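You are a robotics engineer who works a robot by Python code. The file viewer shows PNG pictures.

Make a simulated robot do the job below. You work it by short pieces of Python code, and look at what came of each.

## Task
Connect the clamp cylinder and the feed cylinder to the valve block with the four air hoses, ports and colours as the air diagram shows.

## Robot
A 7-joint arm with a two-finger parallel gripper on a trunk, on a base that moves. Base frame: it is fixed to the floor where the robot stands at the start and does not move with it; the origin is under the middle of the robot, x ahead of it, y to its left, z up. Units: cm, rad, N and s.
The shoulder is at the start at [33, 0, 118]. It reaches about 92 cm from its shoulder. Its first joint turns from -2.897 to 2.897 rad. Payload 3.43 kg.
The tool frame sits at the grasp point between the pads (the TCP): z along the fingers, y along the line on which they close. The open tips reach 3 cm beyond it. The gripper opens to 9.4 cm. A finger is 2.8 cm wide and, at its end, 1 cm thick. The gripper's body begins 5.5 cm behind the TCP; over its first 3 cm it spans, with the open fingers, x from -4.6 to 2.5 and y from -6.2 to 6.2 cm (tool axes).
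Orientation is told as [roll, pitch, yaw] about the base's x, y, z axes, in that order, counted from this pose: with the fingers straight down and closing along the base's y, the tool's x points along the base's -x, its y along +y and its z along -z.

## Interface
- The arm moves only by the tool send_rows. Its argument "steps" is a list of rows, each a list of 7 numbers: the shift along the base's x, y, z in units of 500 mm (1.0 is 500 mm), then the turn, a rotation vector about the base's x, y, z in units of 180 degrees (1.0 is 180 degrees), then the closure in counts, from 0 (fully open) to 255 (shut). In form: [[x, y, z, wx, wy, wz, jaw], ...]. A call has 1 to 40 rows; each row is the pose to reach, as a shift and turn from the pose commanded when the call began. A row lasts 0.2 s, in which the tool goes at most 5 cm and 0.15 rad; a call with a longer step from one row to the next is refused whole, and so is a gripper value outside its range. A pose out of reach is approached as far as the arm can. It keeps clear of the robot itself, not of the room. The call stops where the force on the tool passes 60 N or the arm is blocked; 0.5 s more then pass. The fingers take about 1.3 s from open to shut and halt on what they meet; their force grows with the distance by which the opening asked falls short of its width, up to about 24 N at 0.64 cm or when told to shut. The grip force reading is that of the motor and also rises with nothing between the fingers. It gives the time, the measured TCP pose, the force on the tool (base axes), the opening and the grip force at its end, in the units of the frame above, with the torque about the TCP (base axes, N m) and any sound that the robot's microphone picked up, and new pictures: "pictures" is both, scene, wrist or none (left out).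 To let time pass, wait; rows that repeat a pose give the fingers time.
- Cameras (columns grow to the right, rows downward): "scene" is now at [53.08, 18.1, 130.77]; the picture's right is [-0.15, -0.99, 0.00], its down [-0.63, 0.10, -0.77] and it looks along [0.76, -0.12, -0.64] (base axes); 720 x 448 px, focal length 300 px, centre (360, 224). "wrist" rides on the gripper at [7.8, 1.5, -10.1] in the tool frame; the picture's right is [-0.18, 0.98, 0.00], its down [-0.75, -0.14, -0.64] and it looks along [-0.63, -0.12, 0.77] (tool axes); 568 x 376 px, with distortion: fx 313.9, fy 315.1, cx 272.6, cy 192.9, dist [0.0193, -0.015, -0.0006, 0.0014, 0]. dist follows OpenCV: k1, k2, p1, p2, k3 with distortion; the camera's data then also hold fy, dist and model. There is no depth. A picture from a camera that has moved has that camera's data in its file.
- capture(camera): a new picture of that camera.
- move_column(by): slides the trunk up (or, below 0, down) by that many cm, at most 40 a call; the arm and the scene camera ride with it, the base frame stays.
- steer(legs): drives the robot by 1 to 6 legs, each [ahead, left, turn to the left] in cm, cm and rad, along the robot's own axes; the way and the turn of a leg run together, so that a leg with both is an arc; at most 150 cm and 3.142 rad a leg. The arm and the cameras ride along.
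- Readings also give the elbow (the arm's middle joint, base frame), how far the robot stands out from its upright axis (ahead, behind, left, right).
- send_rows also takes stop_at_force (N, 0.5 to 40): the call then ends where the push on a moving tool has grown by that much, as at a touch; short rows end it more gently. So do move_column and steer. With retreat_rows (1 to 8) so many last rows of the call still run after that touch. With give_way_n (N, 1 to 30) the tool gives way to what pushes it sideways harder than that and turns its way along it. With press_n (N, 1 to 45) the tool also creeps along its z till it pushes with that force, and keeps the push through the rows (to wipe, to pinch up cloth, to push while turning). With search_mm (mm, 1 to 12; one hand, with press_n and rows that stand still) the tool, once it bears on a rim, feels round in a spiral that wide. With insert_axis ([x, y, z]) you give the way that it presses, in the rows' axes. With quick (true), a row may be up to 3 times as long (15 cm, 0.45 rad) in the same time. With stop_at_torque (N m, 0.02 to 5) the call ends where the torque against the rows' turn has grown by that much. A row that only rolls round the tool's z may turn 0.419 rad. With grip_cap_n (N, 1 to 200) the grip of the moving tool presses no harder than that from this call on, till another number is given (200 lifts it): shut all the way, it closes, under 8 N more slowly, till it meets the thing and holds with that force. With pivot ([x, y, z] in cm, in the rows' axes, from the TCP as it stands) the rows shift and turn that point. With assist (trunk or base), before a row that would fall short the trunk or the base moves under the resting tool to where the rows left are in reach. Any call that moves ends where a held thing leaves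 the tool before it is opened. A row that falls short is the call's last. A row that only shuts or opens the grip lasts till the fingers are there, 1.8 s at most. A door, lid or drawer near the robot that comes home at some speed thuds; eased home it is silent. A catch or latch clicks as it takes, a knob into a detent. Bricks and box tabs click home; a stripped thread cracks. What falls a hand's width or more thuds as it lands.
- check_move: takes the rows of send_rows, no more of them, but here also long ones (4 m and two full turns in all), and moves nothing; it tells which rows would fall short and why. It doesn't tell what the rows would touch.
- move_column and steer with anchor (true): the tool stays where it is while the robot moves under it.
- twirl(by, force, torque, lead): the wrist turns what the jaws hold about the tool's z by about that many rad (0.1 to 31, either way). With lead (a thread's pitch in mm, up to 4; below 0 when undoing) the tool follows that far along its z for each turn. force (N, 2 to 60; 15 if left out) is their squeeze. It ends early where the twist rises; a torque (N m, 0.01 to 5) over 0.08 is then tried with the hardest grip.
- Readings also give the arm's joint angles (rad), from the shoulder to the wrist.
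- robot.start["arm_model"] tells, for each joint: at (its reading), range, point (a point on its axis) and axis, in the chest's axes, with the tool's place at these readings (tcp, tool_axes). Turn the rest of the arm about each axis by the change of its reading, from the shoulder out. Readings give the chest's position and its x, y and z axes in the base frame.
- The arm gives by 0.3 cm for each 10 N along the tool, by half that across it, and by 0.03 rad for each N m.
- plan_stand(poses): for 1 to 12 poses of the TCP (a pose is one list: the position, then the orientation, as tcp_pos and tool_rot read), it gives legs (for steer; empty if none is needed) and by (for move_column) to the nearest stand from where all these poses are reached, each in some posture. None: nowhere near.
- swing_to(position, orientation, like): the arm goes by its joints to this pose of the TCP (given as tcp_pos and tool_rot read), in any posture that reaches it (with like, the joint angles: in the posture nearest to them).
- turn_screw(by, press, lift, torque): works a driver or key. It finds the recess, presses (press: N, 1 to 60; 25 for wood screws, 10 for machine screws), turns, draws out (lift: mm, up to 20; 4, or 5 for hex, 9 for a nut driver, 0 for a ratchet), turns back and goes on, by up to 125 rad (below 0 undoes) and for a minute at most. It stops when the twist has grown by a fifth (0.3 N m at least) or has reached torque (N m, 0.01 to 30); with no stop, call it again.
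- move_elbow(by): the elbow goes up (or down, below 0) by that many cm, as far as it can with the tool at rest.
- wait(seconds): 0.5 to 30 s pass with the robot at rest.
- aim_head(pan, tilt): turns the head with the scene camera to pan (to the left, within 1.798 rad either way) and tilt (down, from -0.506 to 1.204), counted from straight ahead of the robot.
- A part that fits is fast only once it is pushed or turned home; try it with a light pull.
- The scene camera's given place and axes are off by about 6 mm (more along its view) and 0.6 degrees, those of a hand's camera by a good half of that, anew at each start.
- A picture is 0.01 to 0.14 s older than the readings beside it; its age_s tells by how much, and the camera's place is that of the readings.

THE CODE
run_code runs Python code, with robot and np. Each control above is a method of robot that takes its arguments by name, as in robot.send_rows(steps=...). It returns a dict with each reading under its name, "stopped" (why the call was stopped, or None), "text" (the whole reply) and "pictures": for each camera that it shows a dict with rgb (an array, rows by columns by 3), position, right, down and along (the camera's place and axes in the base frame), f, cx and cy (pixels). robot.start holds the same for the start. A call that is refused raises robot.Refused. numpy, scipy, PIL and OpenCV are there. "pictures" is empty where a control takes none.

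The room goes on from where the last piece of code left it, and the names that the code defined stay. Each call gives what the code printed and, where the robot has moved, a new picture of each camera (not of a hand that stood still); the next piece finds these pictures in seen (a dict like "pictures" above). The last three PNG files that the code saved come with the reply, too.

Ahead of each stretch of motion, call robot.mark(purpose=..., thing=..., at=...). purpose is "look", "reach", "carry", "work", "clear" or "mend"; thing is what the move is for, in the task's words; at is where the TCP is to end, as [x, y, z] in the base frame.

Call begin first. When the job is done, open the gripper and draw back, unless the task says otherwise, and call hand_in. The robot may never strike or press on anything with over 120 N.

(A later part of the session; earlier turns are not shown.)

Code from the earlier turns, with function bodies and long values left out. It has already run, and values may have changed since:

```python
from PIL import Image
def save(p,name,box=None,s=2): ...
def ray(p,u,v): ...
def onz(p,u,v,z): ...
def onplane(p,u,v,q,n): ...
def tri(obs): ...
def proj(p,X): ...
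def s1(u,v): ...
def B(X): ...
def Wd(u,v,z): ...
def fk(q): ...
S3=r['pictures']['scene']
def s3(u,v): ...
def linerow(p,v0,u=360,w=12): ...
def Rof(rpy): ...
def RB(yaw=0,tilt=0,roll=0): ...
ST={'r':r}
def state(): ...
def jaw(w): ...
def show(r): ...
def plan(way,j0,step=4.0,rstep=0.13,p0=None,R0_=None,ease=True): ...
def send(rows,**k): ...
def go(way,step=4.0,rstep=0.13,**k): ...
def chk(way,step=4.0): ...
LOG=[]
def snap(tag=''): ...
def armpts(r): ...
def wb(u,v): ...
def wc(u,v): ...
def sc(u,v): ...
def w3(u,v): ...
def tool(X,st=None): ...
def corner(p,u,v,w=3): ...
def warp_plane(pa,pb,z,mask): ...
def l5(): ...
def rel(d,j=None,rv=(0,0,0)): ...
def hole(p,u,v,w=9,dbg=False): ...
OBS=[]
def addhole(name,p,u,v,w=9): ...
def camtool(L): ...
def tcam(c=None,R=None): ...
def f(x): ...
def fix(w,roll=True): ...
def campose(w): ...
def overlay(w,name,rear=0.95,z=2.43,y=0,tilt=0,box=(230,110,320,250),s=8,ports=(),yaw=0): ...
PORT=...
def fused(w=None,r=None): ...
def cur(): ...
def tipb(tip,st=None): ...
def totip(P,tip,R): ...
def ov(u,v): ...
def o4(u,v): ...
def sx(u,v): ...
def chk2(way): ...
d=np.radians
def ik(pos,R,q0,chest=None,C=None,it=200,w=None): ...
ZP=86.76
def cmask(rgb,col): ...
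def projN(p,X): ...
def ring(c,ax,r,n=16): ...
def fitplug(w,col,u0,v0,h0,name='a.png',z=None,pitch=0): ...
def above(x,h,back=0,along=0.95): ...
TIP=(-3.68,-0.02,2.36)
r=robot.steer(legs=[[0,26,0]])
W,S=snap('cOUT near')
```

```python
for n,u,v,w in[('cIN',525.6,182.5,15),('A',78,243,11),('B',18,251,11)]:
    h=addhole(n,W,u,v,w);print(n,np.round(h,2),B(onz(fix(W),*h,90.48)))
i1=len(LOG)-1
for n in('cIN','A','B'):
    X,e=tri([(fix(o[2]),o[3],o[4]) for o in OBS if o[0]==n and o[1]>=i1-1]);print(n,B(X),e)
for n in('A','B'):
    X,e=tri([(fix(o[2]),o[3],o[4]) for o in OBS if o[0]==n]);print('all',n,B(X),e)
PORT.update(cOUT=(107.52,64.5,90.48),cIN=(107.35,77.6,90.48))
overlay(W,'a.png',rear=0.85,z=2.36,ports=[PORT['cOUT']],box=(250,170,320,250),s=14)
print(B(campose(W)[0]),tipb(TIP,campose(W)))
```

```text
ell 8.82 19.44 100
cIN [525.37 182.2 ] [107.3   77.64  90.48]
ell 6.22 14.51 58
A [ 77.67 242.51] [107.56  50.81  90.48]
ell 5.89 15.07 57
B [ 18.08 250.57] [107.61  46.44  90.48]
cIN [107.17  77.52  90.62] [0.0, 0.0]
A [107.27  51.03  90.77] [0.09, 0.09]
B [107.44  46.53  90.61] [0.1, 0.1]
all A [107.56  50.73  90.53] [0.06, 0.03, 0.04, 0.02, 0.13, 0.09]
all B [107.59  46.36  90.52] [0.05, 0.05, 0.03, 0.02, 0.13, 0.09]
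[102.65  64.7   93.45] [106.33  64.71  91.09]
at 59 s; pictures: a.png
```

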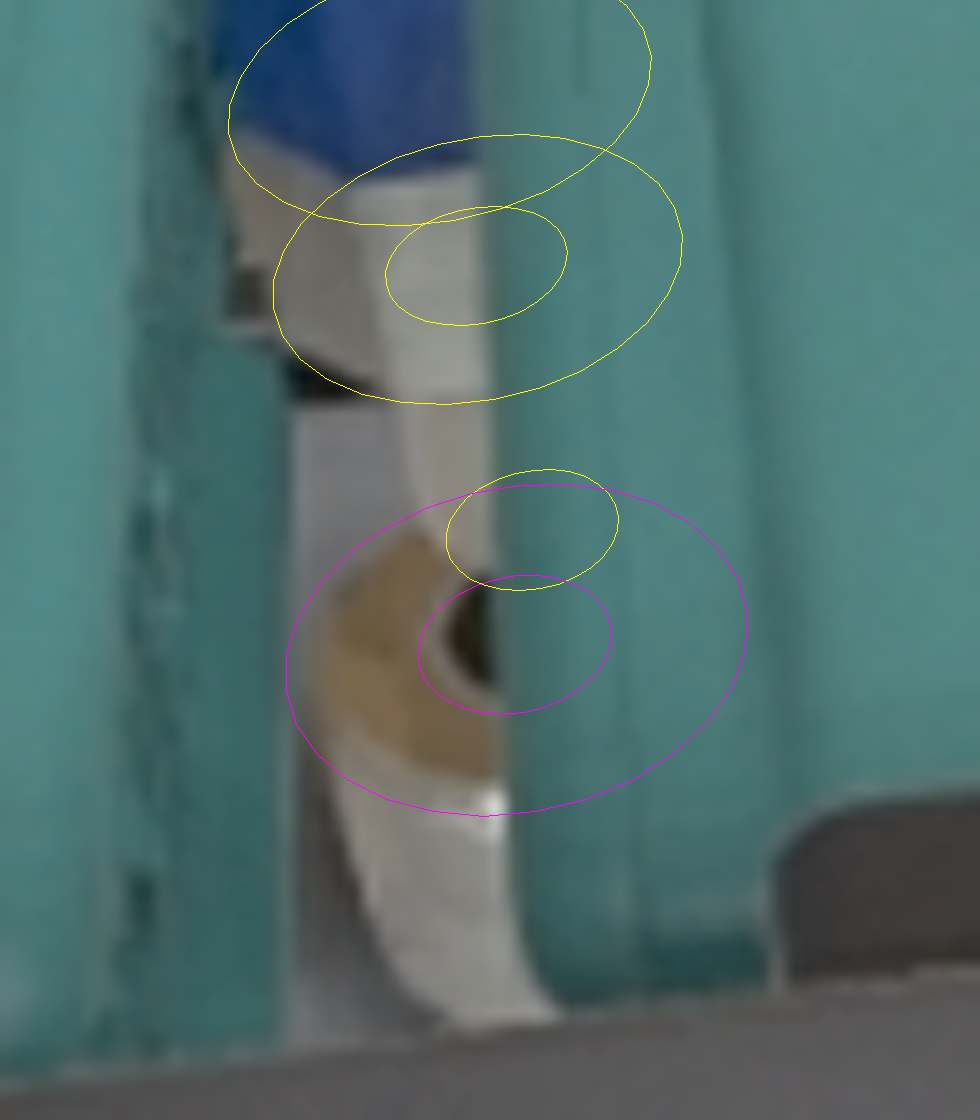

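```python
TIP=(-3.62,-0.02,2.36)
PORT.update(cOUT=(107.42,64.6,90.48))
robot.mark(purpose="work",thing="first blue hose's plug into clamp OUT",at=list(Wd(105.25,64.6,92.85)))
send([rel((0.3,-0.07,-0.35)),rel((0.72,-0.11,-0.59))])
W,S=snap('cOUT align')
def portline(W,names,w=13):
    out={}
    for n in names:
        u,v=proj(fix(W),Wd(*PORT[n]));h=hole(W,u,v,w);OBS.append((n,len(LOG)-1,W,*h));X=B(onz(fix(W),*h,PORT[n][2]));out[n]=X-PORT[n];print(n,'seen-model',X-PORT[n])
    return out
o=portline(W,['A'])
print('tip',tipb(TIP,campose(W)),tipb(TIP),'port',PORT['cOUT'])
overlay(W,'a.png',rear=0.91,z=2.36,ports=[PORT['cOUT']],box=(250,170,320,250),s=14)
```

```text
stop: None | tcp(b) [103.3   64.56  92.9 ] rot [0.001, 0.0, 0.007] F(b) [ 0.16 -0.38  0.  ] T [-0.01  0.06  0.03] w 1.39 gf 23.8
   q [-1.801, 1.129, 2.117, 2.061, -0.911, -1.356, -0.471] elbow [ 76.8   81.81 122.9 ] chest [ 80.83  49.17 140.31] t 59.8
   > joints allow a turn about the tool's z of: [1.745, -3.491]
A seen-model [-0.14  0.13  0.  ]
tip [106.76  64.7   90.64] [106.84  64.64  90.59] port (107.42, 64.6, 90.48)
at 60 s; pictures: scene, wrist, a.png
```

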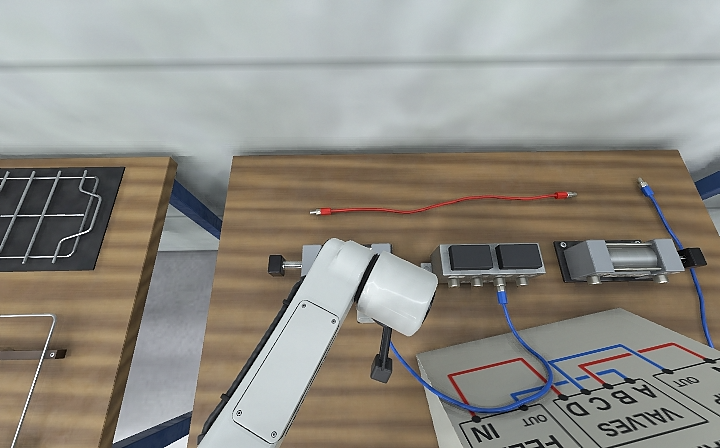

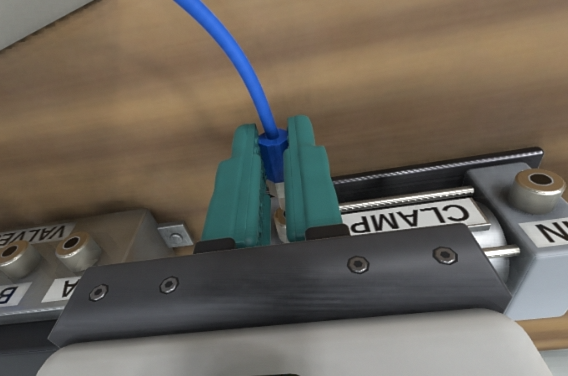

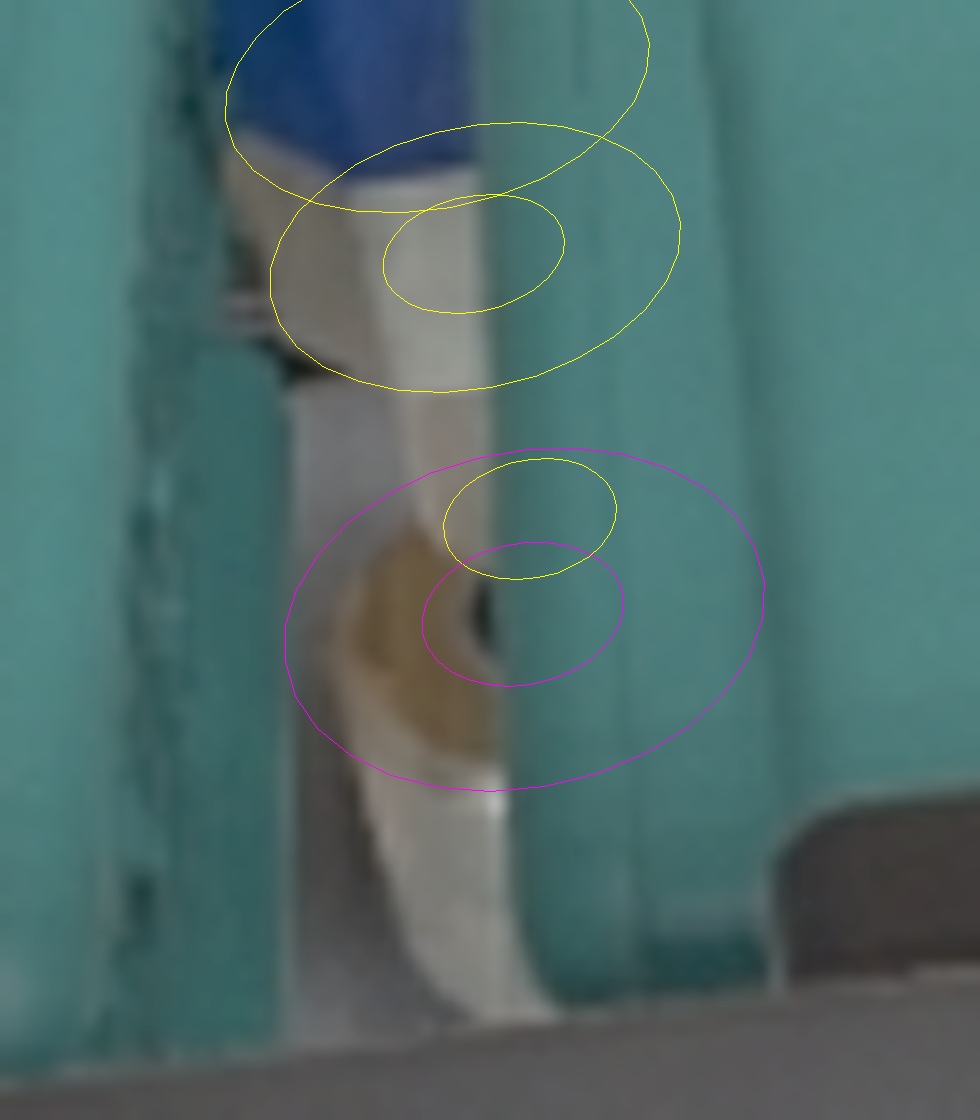

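```python
def push(dv,dz,total,lim=22):
    rows=[rel((0.15,dv,dz))]+[rel((k,dv+0.006*k,dz)) for k in np.linspace(0.4,total,9)]
    return send(rows,stop_at_force=lim)
push(0.07,-0.08,2.55)
W,S=snap('cOUT push')
print('tip',tipb(TIP),'port',PORT['cOUT'])
overlay(W,'a.png',rear=0.91,z=2.36,ports=[PORT['cOUT']],box=(240,115,330,240),s=8)
```

```text
stop: None | tcp(b) [105.21  64.59  92.97] rot [0.0, 0.013, 0.008] F(b) [-17.15   1.57   6.  ] T [-0.01  0.26  0.03] w 1.39 gf 23.7
   q [-1.744, 1.112, 2.073, 2.011, -0.937, -1.379, -0.464] elbow [ 78.58  81.76 122.1 ] chest [ 80.71  49.32 140.12] t 62.2
   > joints allow a turn about the tool's z of: [1.92, -3.491]
   > heard: snap
tip [108.81  64.64  90.57] port (107.42, 64.6, 90.48)
at 62 s; pictures: scene, wrist, a.png
```

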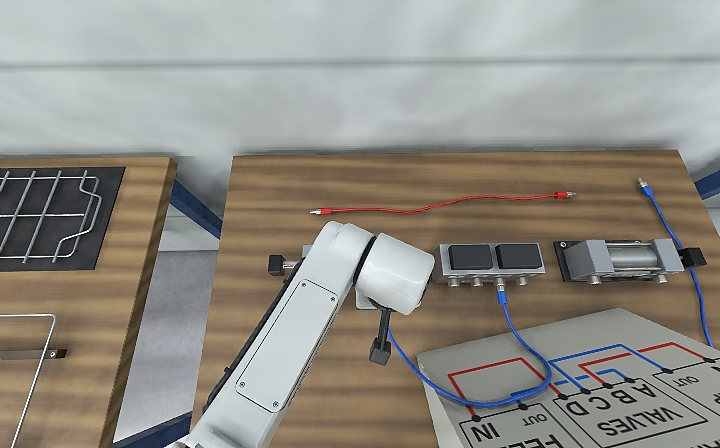

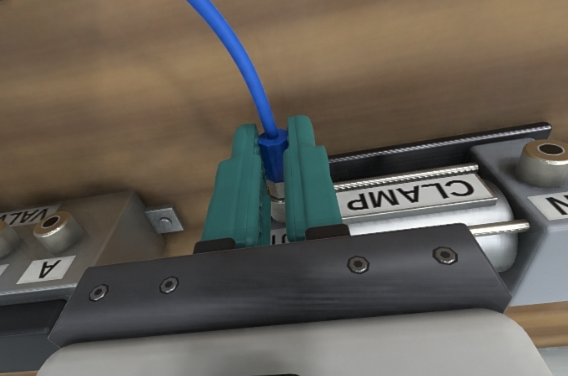

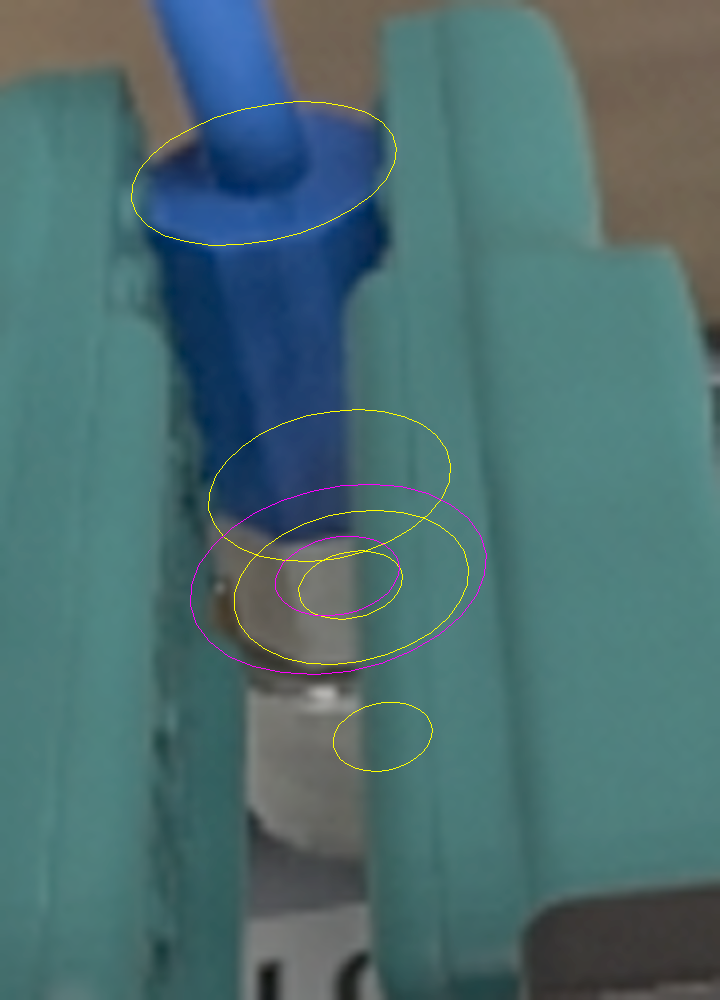

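```python
def tug(back=0.95,dz=0.1):
    t0=tipb(TIP);r=send([rel((-0.45,0,dz/2)),rel((-back,0,dz)),rel((-back,0,dz))]);t1=tipb(TIP);print('tip before/after pull',t0,t1);return B(r['ft_force'])[0],t0[0]-t1[0]
f,mv=tug()
if f>1.5 and mv<0.25:
    robot.mark(purpose="clear",thing="first blue hose at clamp OUT",at=list(Wd(105.2,64.6,100)))
    send([rel((0.2,0,0)),rel((0.2,0,0),jaw(3.2))])
    x=np.array([129.3,23,d(-88)])
    robot.mark(purpose="reach",thing="far red hose, right plug",at=list(Wd(*above(x,0))))
    go([((105.2,64.6,100),RB(0),jaw(3.2)),((113,52,105),RB(d(-28)),jaw(3.2)),((125,32,102),RB(d(-70)),jaw(3.4)),(above(x,3.5,0.6),RB(x[2]),jaw(3.4))])
    W,S=snap('R2 right pre');print(l5())
    x=fitplug(W,'r',*x);save(S,'b.png',s=2)
```

```text
stop: None | tcp(b) [105.26  64.72  92.85] rot [0.0, -0.007, 0.006] F(b) [ 9.43  0.56 -1.  ] T [-0.01 -0.16  0.02] w 1.35 gf 24.2
   q [-1.763, 1.115, 2.082, 2.025, -0.922, -1.36, -0.464] elbow [ 77.94  81.79 122.38] chest [ 80.79  49.16 140.31] t 62.9
   > joints allow a turn about the tool's z of: [1.745, -3.491]
tip before/after pull [108.81  64.64  90.57] [108.89  64.76  90.54]
stop: None | tcp(b) [104.92  64.7   92.83] rot [0.001, -0.002, 0.007] F(b) [ 0.6  -0.61  0.1 ] T [ 0.   -0.02 -0.02] w 3.17 gf 0.0
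   q [-1.763, 1.115, 2.084, 2.023, -0.925, -1.363, -0.463] elbow [ 77.78  81.61 122.26] chest [ 80.72  49.29 140.21] t 63.8
   > joints allow a turn about the tool's z of: [1.745, -3.491]
stop: None | tcp(b) [129.63  22.54  92.77] rot [-0.001, 0.002, -1.534] F(b) [ 0.37 -0.45 -0.2 ] T [-0.02 -0.01  0.01] w 3.42 gf 0.1
   q [-0.136, 1.1, 1.611, 1.025, -1.176, -1.304, 0.578] elbow [114.15  49.97 123.46] chest [ 80.75  49.27 140.25] t 67.8
   > joints allow a turn about the tool's z of: [2.443, -3.84]
139.17048285272494
plug rear [129.23  23.82] heading deg -86.0
at 68 s; pictures: scene, wrist, a.png, b.png
```

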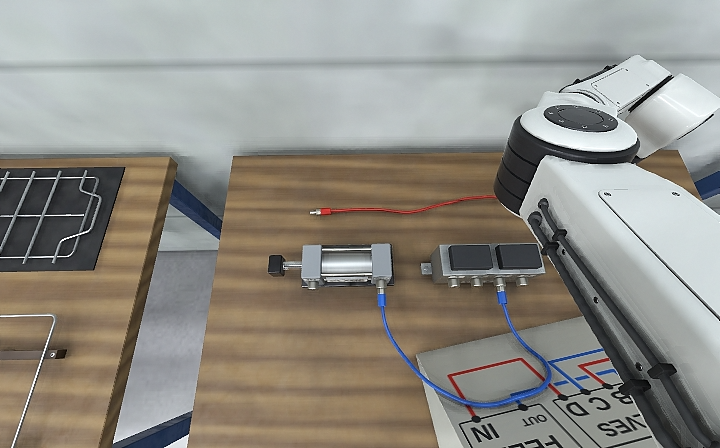

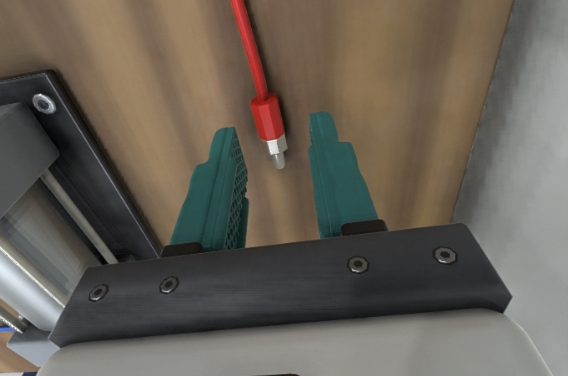

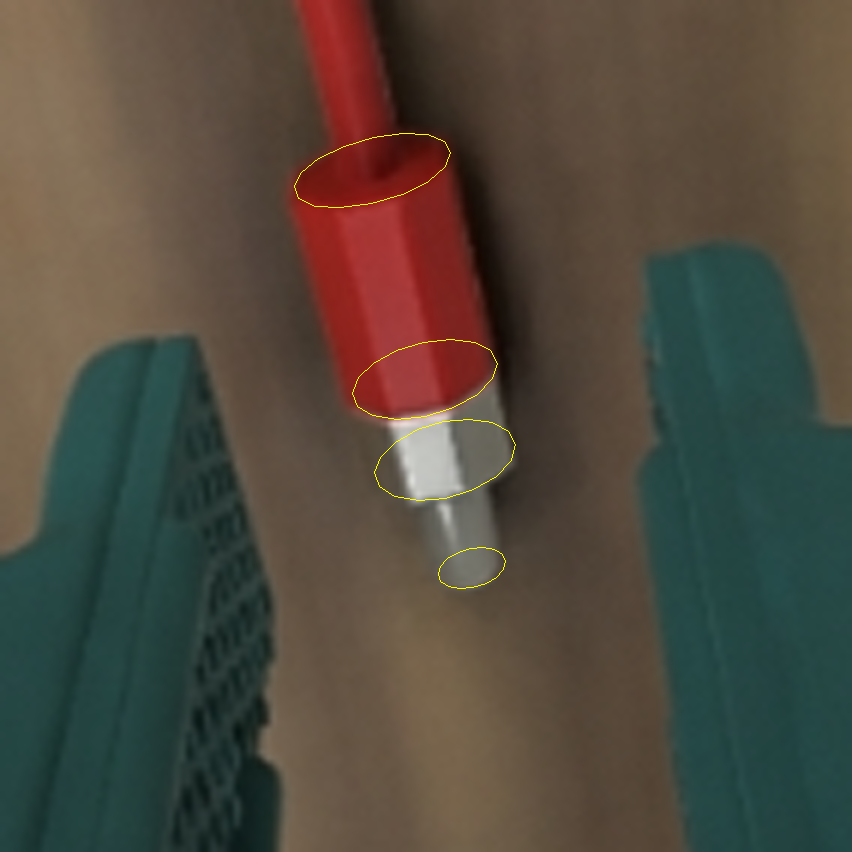

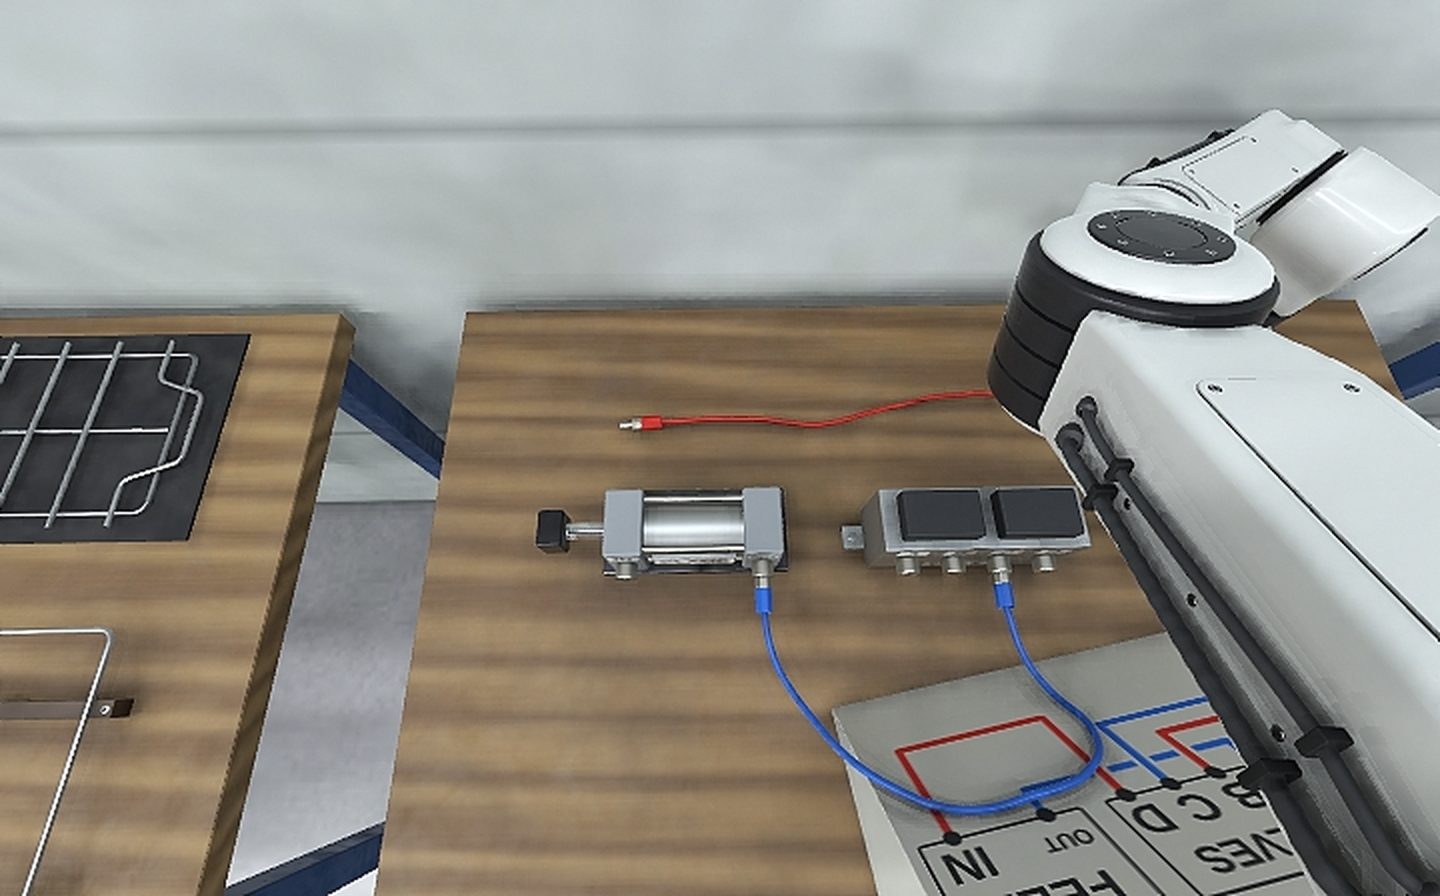

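```python
def grab(x,tag,dz=0.0):
    go([(above(x,1.0+dz),RB(x[2]),jaw(3.0)),(above(x,0.03+dz),RB(x[2]),jaw(3.0))],step=0.8,stop_at_force=4)
    Wp,_=snap(tag+' at')
    send([rel((0,0,0),255)])
    Wg,Sg=snap(tag+' grip')
    z=(cur()[0][2]+fused(Wp,LOG[-2]['r'])[0][2])/2-ZP+0.02
    a=overlay(Wp,None,z=z);b=overlay(Wg,None,z=z);Image.fromarray(np.hstack([a,b])).save('a.png');print('plug z in tool',z);return Wg,Sg,z
x[2]=d(-86.7)
W,S,zt=grab(x,'R2 right')
```

```text
stop: None | tcp(b) [129.11  22.9   89.02] rot [-0.001, 0.002, -1.515] F(b) [-0.06  1.   -0.4 ] T [0.02 0.03 0.  ] w 3.03 gf 0.1
   q [-0.117, 1.044, 1.609, 0.953, -1.147, -1.248, 0.595] elbow [113.01  48.96 121.42] chest [ 80.75  49.27 140.25] t 69.7
   > joints allow a turn about the tool's z of: [2.443, -3.84]
stop: None | tcp(b) [129.14  22.69  88.99] rot [-0.001, 0.002, -1.515] F(b) [-0.91  0.67  0.6 ] T [ 0.01 -0.04  0.  ] w 1.4 gf 24.0
   q [-0.119, 1.044, 1.609, 0.956, -1.145, -1.25, 0.592] elbow [113.01  48.96 121.42] chest [ 80.75  49.27 140.25] t 70.5
   > mean force: [0.17, 0.09, 0.01]
   > joints allow a turn about the tool's z of: [2.443, -3.84]
plug z in tool 2.332208111379661
at 71 s; pictures: scene, wrist, a.png
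```

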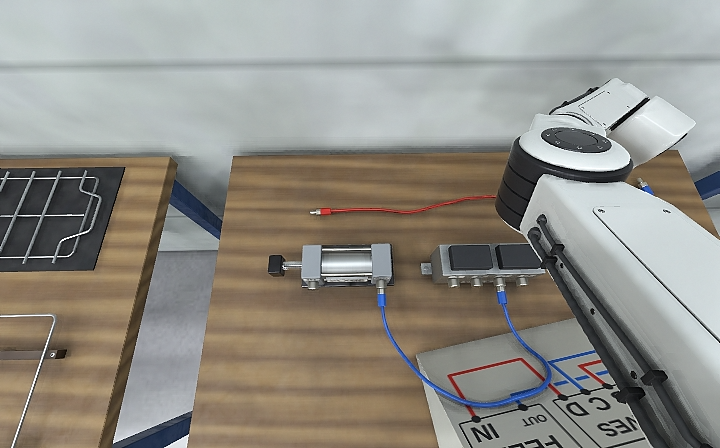

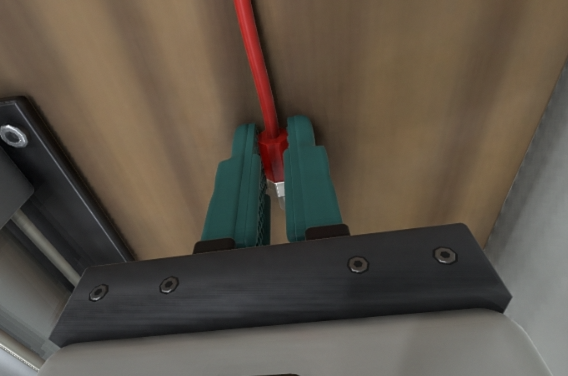

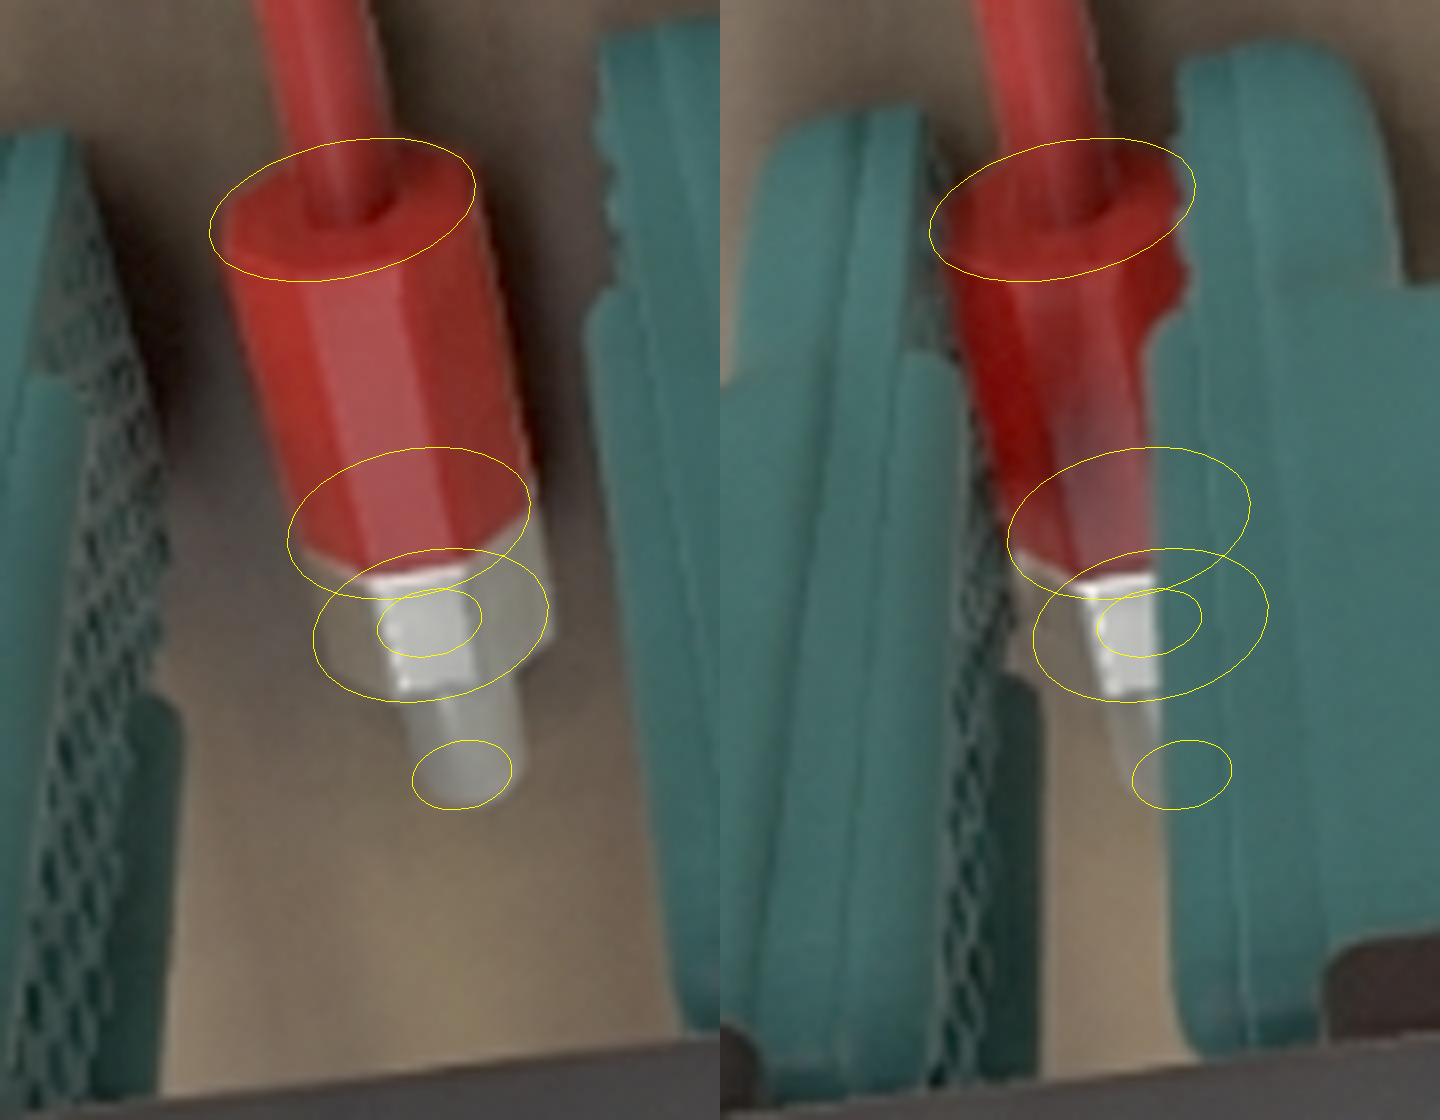

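```python
TIP=(-3.55,-0.02,2.33)
robot.mark(purpose="carry",thing="far red hose to valve port B",at=list(Wd(102.6,46.4,93)))
go([((128,24,97),RB(d(-85)),255),((120,30,110),RB(d(-68)),255),((108,38,112),RB(d(-35)),255),((102,45,106),RB(d(-8)),255),((102,46.4,99),RB(0.005),255)],step=3.5)
W,S=snap('B far')
save(W,'a.png',s=2.5);save(S,'b.png',s=2)
```

```text
stop: None | tcp(b) [102.    46.52  98.99] rot [0.004, 0.0, 0.002] F(b) [ 0.92 -0.06  0.4 ] T [-0.05 -0.01  0.  ] w 1.4 gf 24.1
   q [-1.213, 1.127, 2.094, 2.339, -0.901, -1.548, -1.264] elbow [ 95.53  78.83 122.74] chest [ 80.68  49.28 140.3 ] t 74.8
   > joints allow a turn about the tool's z of: [5.061, -2.269]
at 75 s; pictures: scene, wrist, a.png, b.png
```

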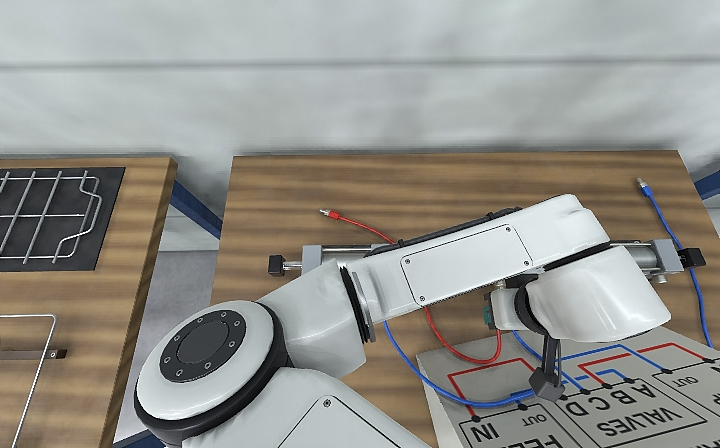

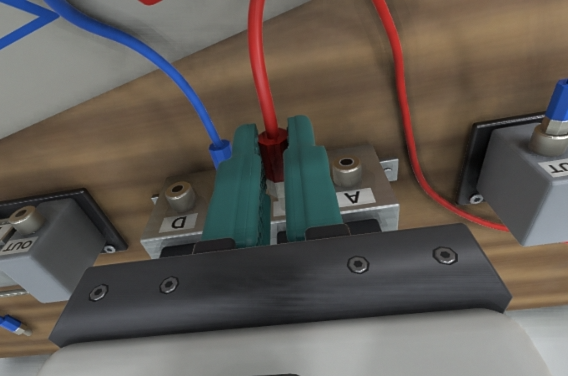

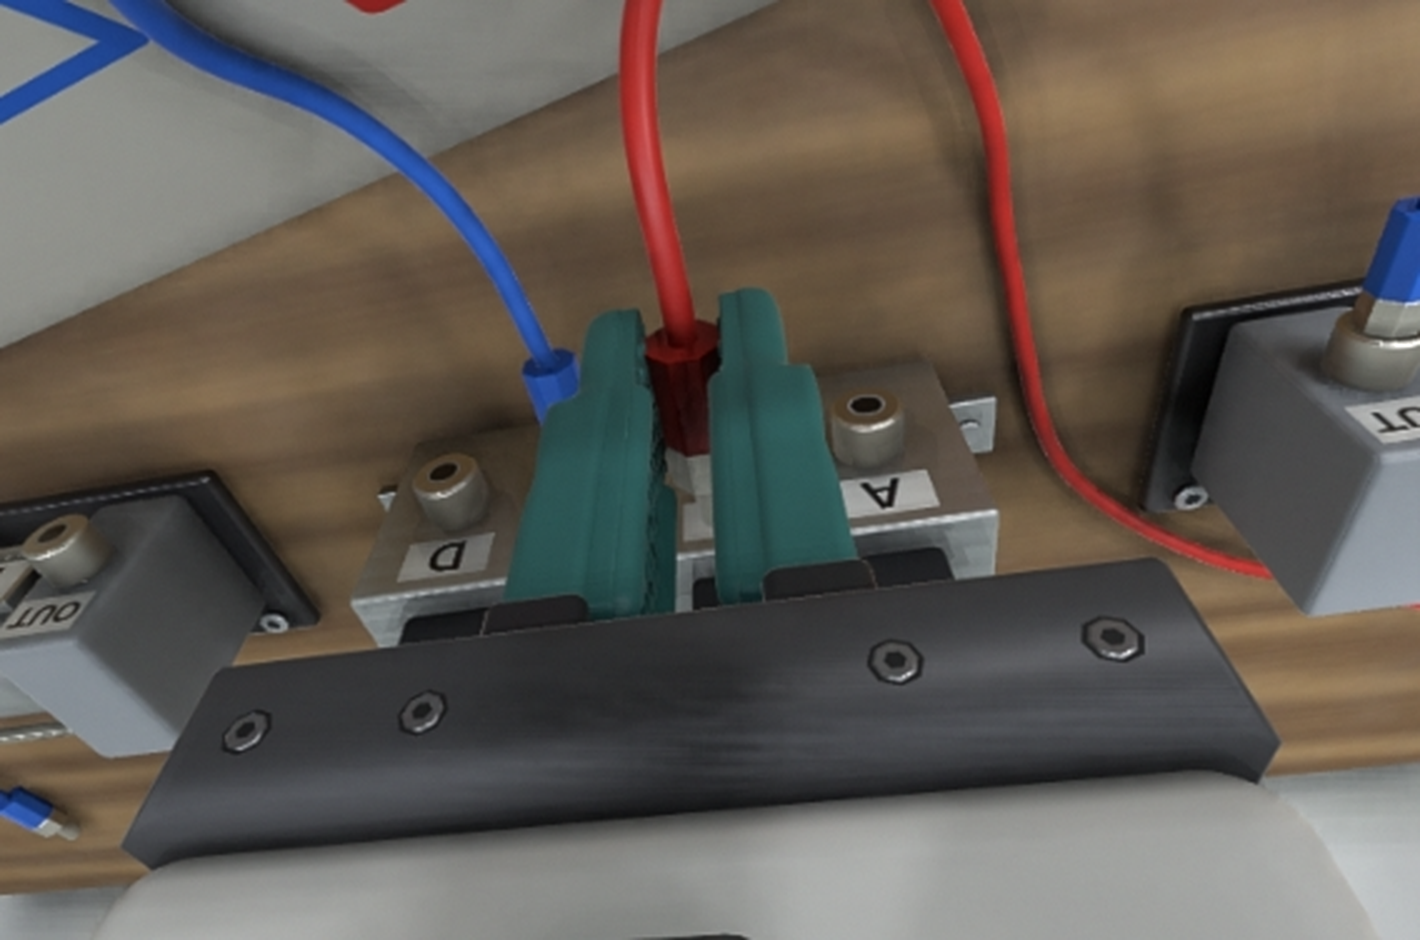

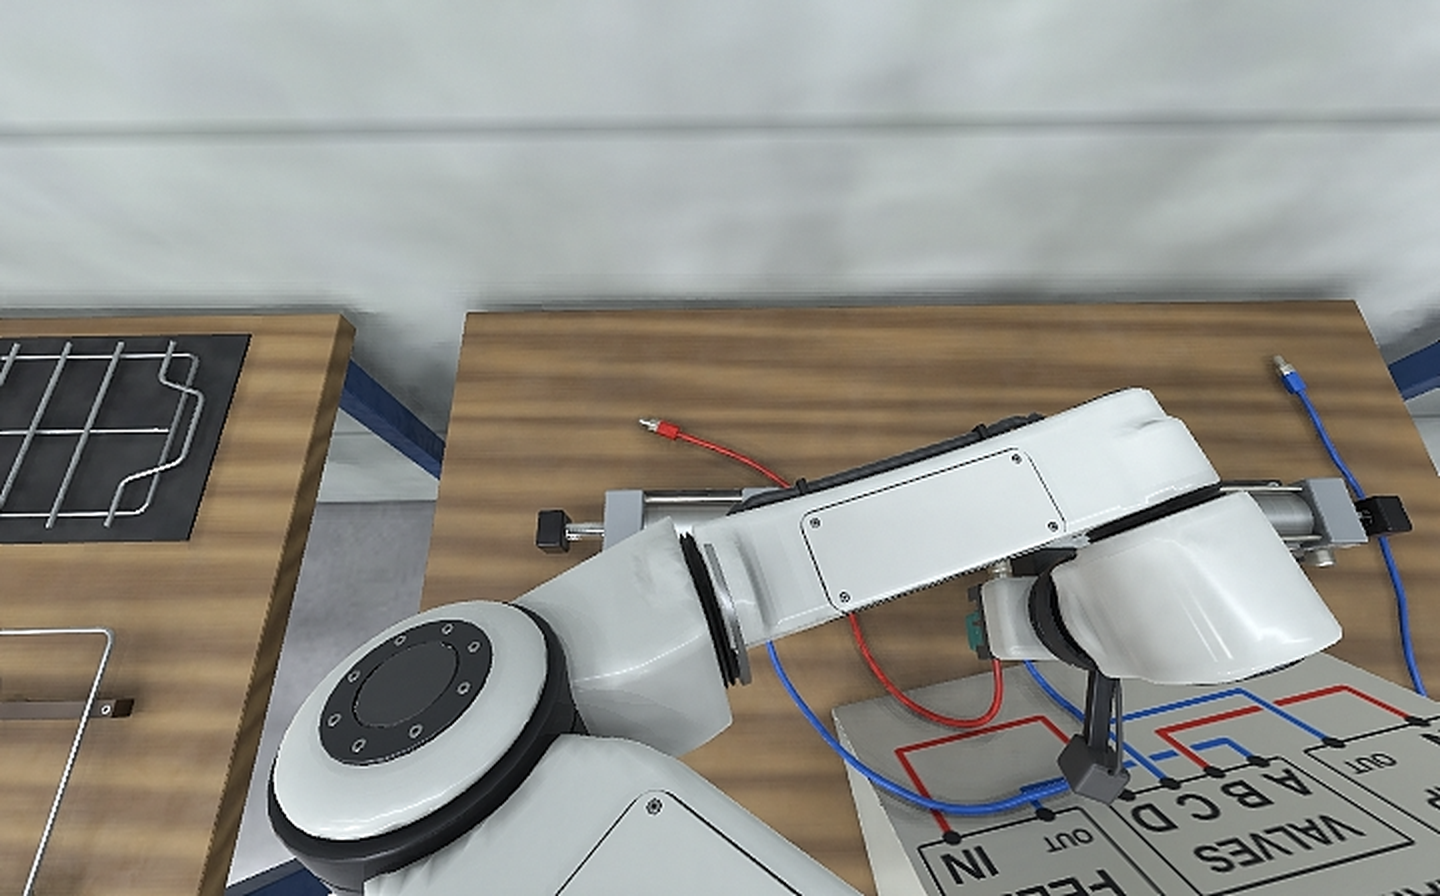

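```python
for k in PORT: PORT[k]=(PORT[k][0]-0.05*(k in 'ABCD'),PORT[k][1],90.52)
o=portline(W,['A','D','fOUT'],9)
robot.mark(purpose="work",thing="far red hose's plug into valve port B",at=list(Wd(105.5,46.37,92.85)))
R=RB(0.006)
go([(totip(np.array(PORT['B'])+[-1.4,0,1.2],TIP,R),R,255),(totip(np.array(PORT['B'])-[0.55,0,0],TIP,R),R,255)],step=2.0)
W,S=snap('B align')
o=portline(W,['A','D'],12)
def offs(W,target,o):
    e=np.mean(list(o.values()),0);tc=tipb(TIP,campose(W));tf=tipb(TIP);P=np.array(PORT[target])+e
    # depth from the fused height, sideways from the picture
    print('tip cam',tc,'fused',tf,'port in picture',P);return P[0]-tc[0],P[1]-tc[1],PORT[target][2]-tf[2]
du,dv,dz=offs(W,'B',o);print(du,dv,dz)
overlay(W,'a.png',rear=0.99,z=2.33,ports=[np.array(PORT[k])+np.mean(list(o.values()),0) for k in 'ABD'],box=(100,110,420,260),s=4.5)
```

```text
A seen-model [0.08 0.01 0.  ]
D seen-model [0.14 0.04 0.  ]
fOUT seen-model [ 0.13 -0.04  0.  ]
stop: None | tcp(b) [103.53  46.37  92.78] rot [-0.004, 0.005, 0.001] F(b) [-0.25 -0.34  0.5 ] T [-0.01 -0.01  0.01] w 1.4 gf 24.4
   q [-1.211, 1.068, 2.183, 2.168, -0.817, -1.424, -1.183] elbow [ 94.91  77.71 120.68] chest [ 80.69  49.27 140.3 ] t 76.2
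   > joints allow a turn about the tool's z of: [4.887, -2.793]
A seen-model [ 0.15 -0.02  0.  ]
D seen-model [ 0.17 -0.05  0.  ]
tip cam [107.01  46.22  90.57] fused [107.04  46.28  90.51] port in picture [107.78  46.33  90.52]
0.766949961216497 0.11406242817515277 0.010328121088335251
at 76 s; pictures: scene, wrist, a.png
```

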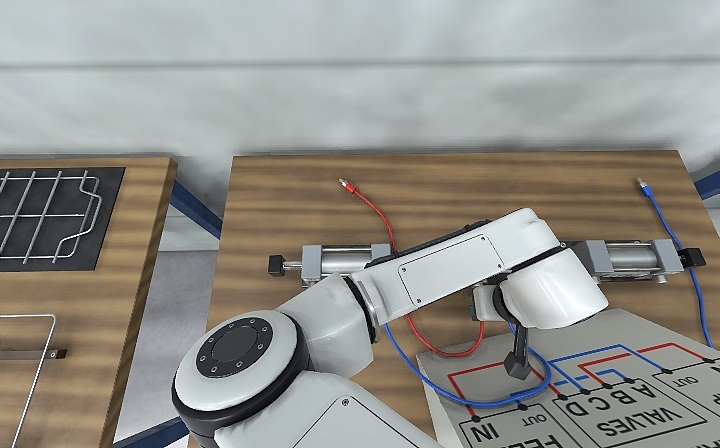

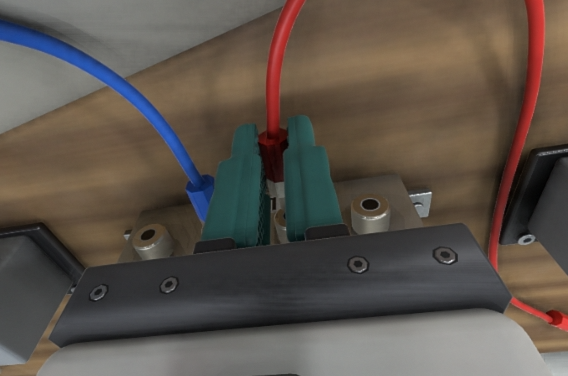

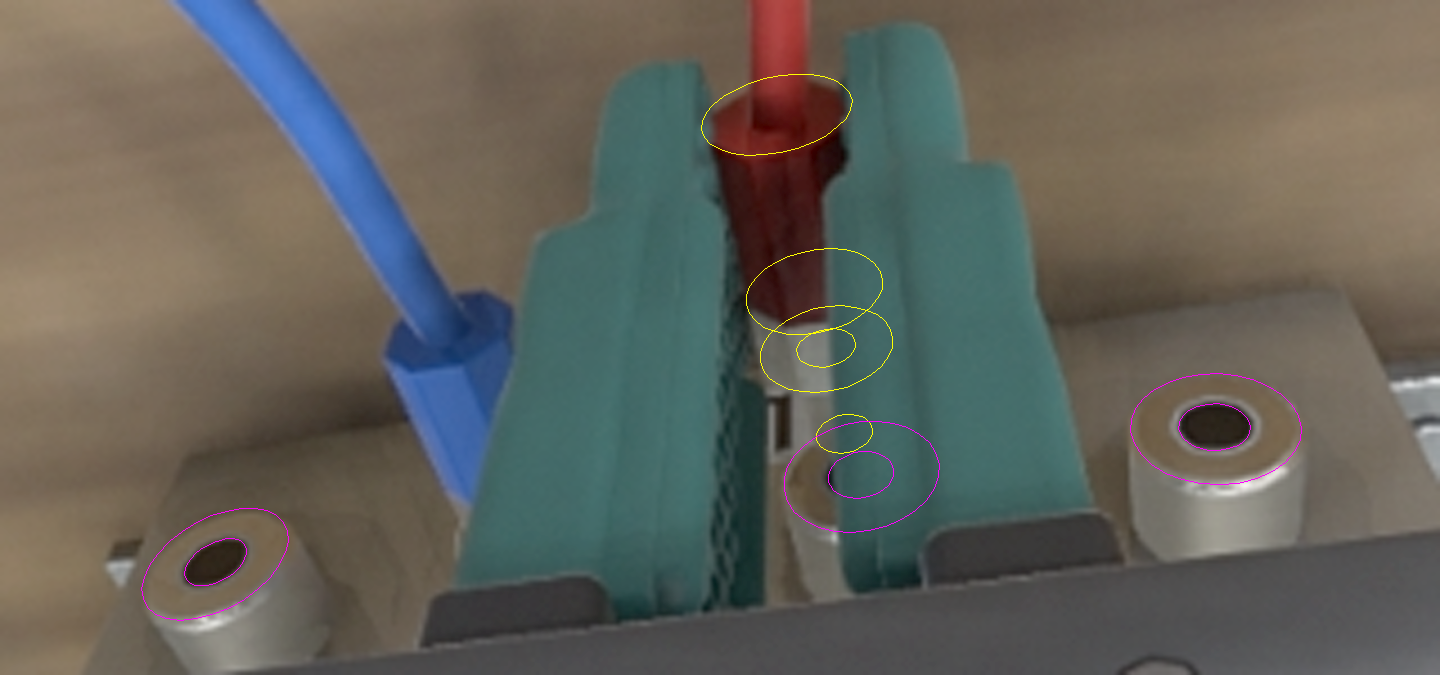

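```python
push(0.09,0.01,0.7+1.43+0.5)
W,S=snap('B push')
print('tip',tipb(TIP),'port',PORT['B'])
overlay(W,'a.png',rear=0.99,z=2.33,ports=[PORT[k] for k in 'ABD'],box=(100,110,420,260),s=4.5)
```

```text
stop: None | tcp(b) [105.65  46.31  92.85] rot [-0.004, 0.016, 0.006] F(b) [-13.31  -0.97   0.2 ] T [-0.05  0.3   0.02] w 1.4 gf 24.2
   q [-1.185, 1.068, 2.135, 2.11, -0.864, -1.417, -1.14] elbow [ 95.73  76.86 120.84] chest [ 80.64  49.27 140.31] t 79.1
   > joints allow a turn about the tool's z of: [4.712, -2.793]
   > heard: snap
tip [109.11  46.33  90.46] port (107.62, 46.37, 90.52)
at 79 s; pictures: scene, wrist, a.png
```

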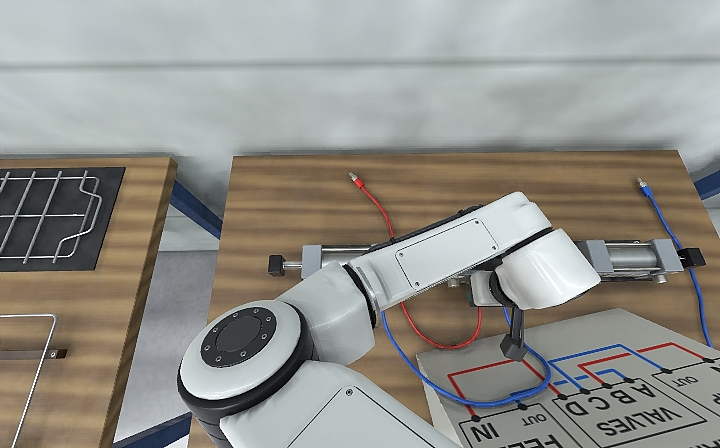

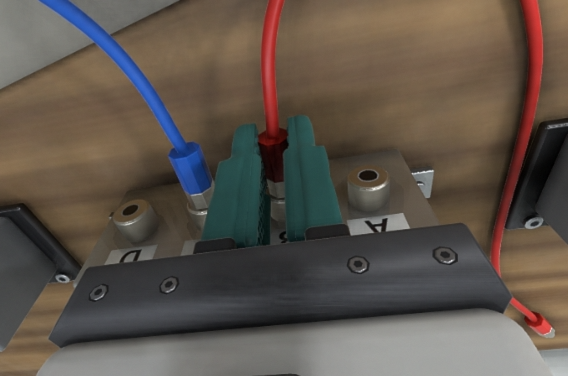

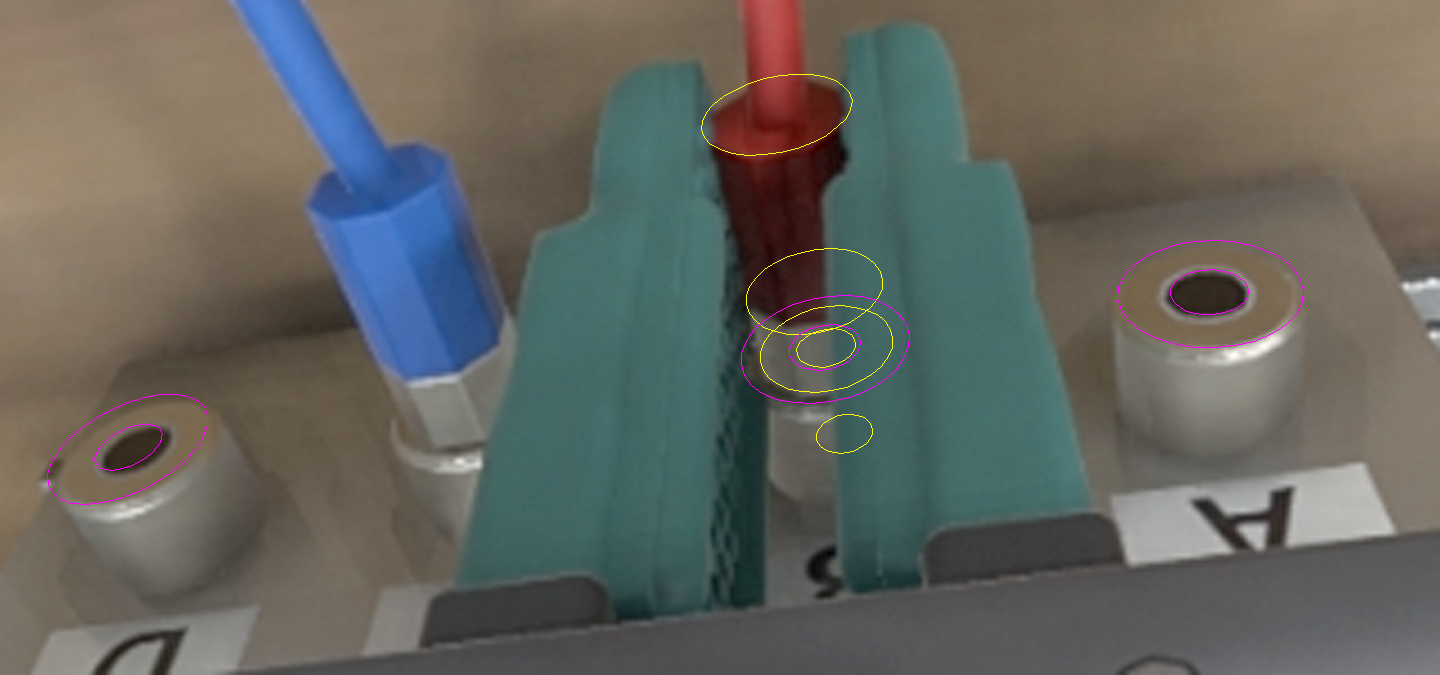

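```python
f,mv=tug(0.8,0.0)
if f>1.5 and mv<0.25:
    robot.mark(purpose="clear",thing="far red hose at valve port B",at=list(Wd(105.5,46.4,100)))
    send([rel((0.2,0,0)),rel((0.2,0,0),jaw(2.8))])
    W,S=snap('B open')
    t=B(onz(S,351,174,87.4));e=B(onz(S,362,186,87.4));print(t,e,np.degrees(np.arctan2(*(t-e)[1::-1])))
    save(S,'a.png',box=(320,150,420,250),s=8)
```

```text
stop: None | tcp(b) [105.61  46.32  92.8 ] rot [-0.006, -0.001, 0.005] F(b) [ 4.18 -2.79 -4.2 ] T [-0.08  0.05 -0.09] w 1.4 gf 24.1
   q [-1.194, 1.068, 2.143, 2.124, -0.843, -1.412, -1.147] elbow [ 95.29  77.24 120.89] chest [ 80.89  49.28 140.44] t 79.7
   > joints allow a turn about the tool's z of: [4.887, -2.793]
tip before/after pull [109.11  46.33  90.46] [109.07  46.38  90.5 ]
stop: None | tcp(b) [105.51  46.42  92.74] rot [-0.006, -0.001, 0.005] F(b) [0.27 0.85 0.6 ] T [-0.    0.03 -0.04] w 2.77 gf 0.1
   q [-1.197, 1.072, 2.142, 2.124, -0.846, -1.41, -1.145] elbow [ 95.45  77.4  120.95] chest [ 80.84  49.3  140.46] t 80.6
   > joints allow a turn about the tool's z of: [4.887, -2.793]
[134.58  70.54  87.4 ] [131.36  67.96  87.4 ] 38.6204624700713
at 81 s; pictures: scene, wrist, a.png
```

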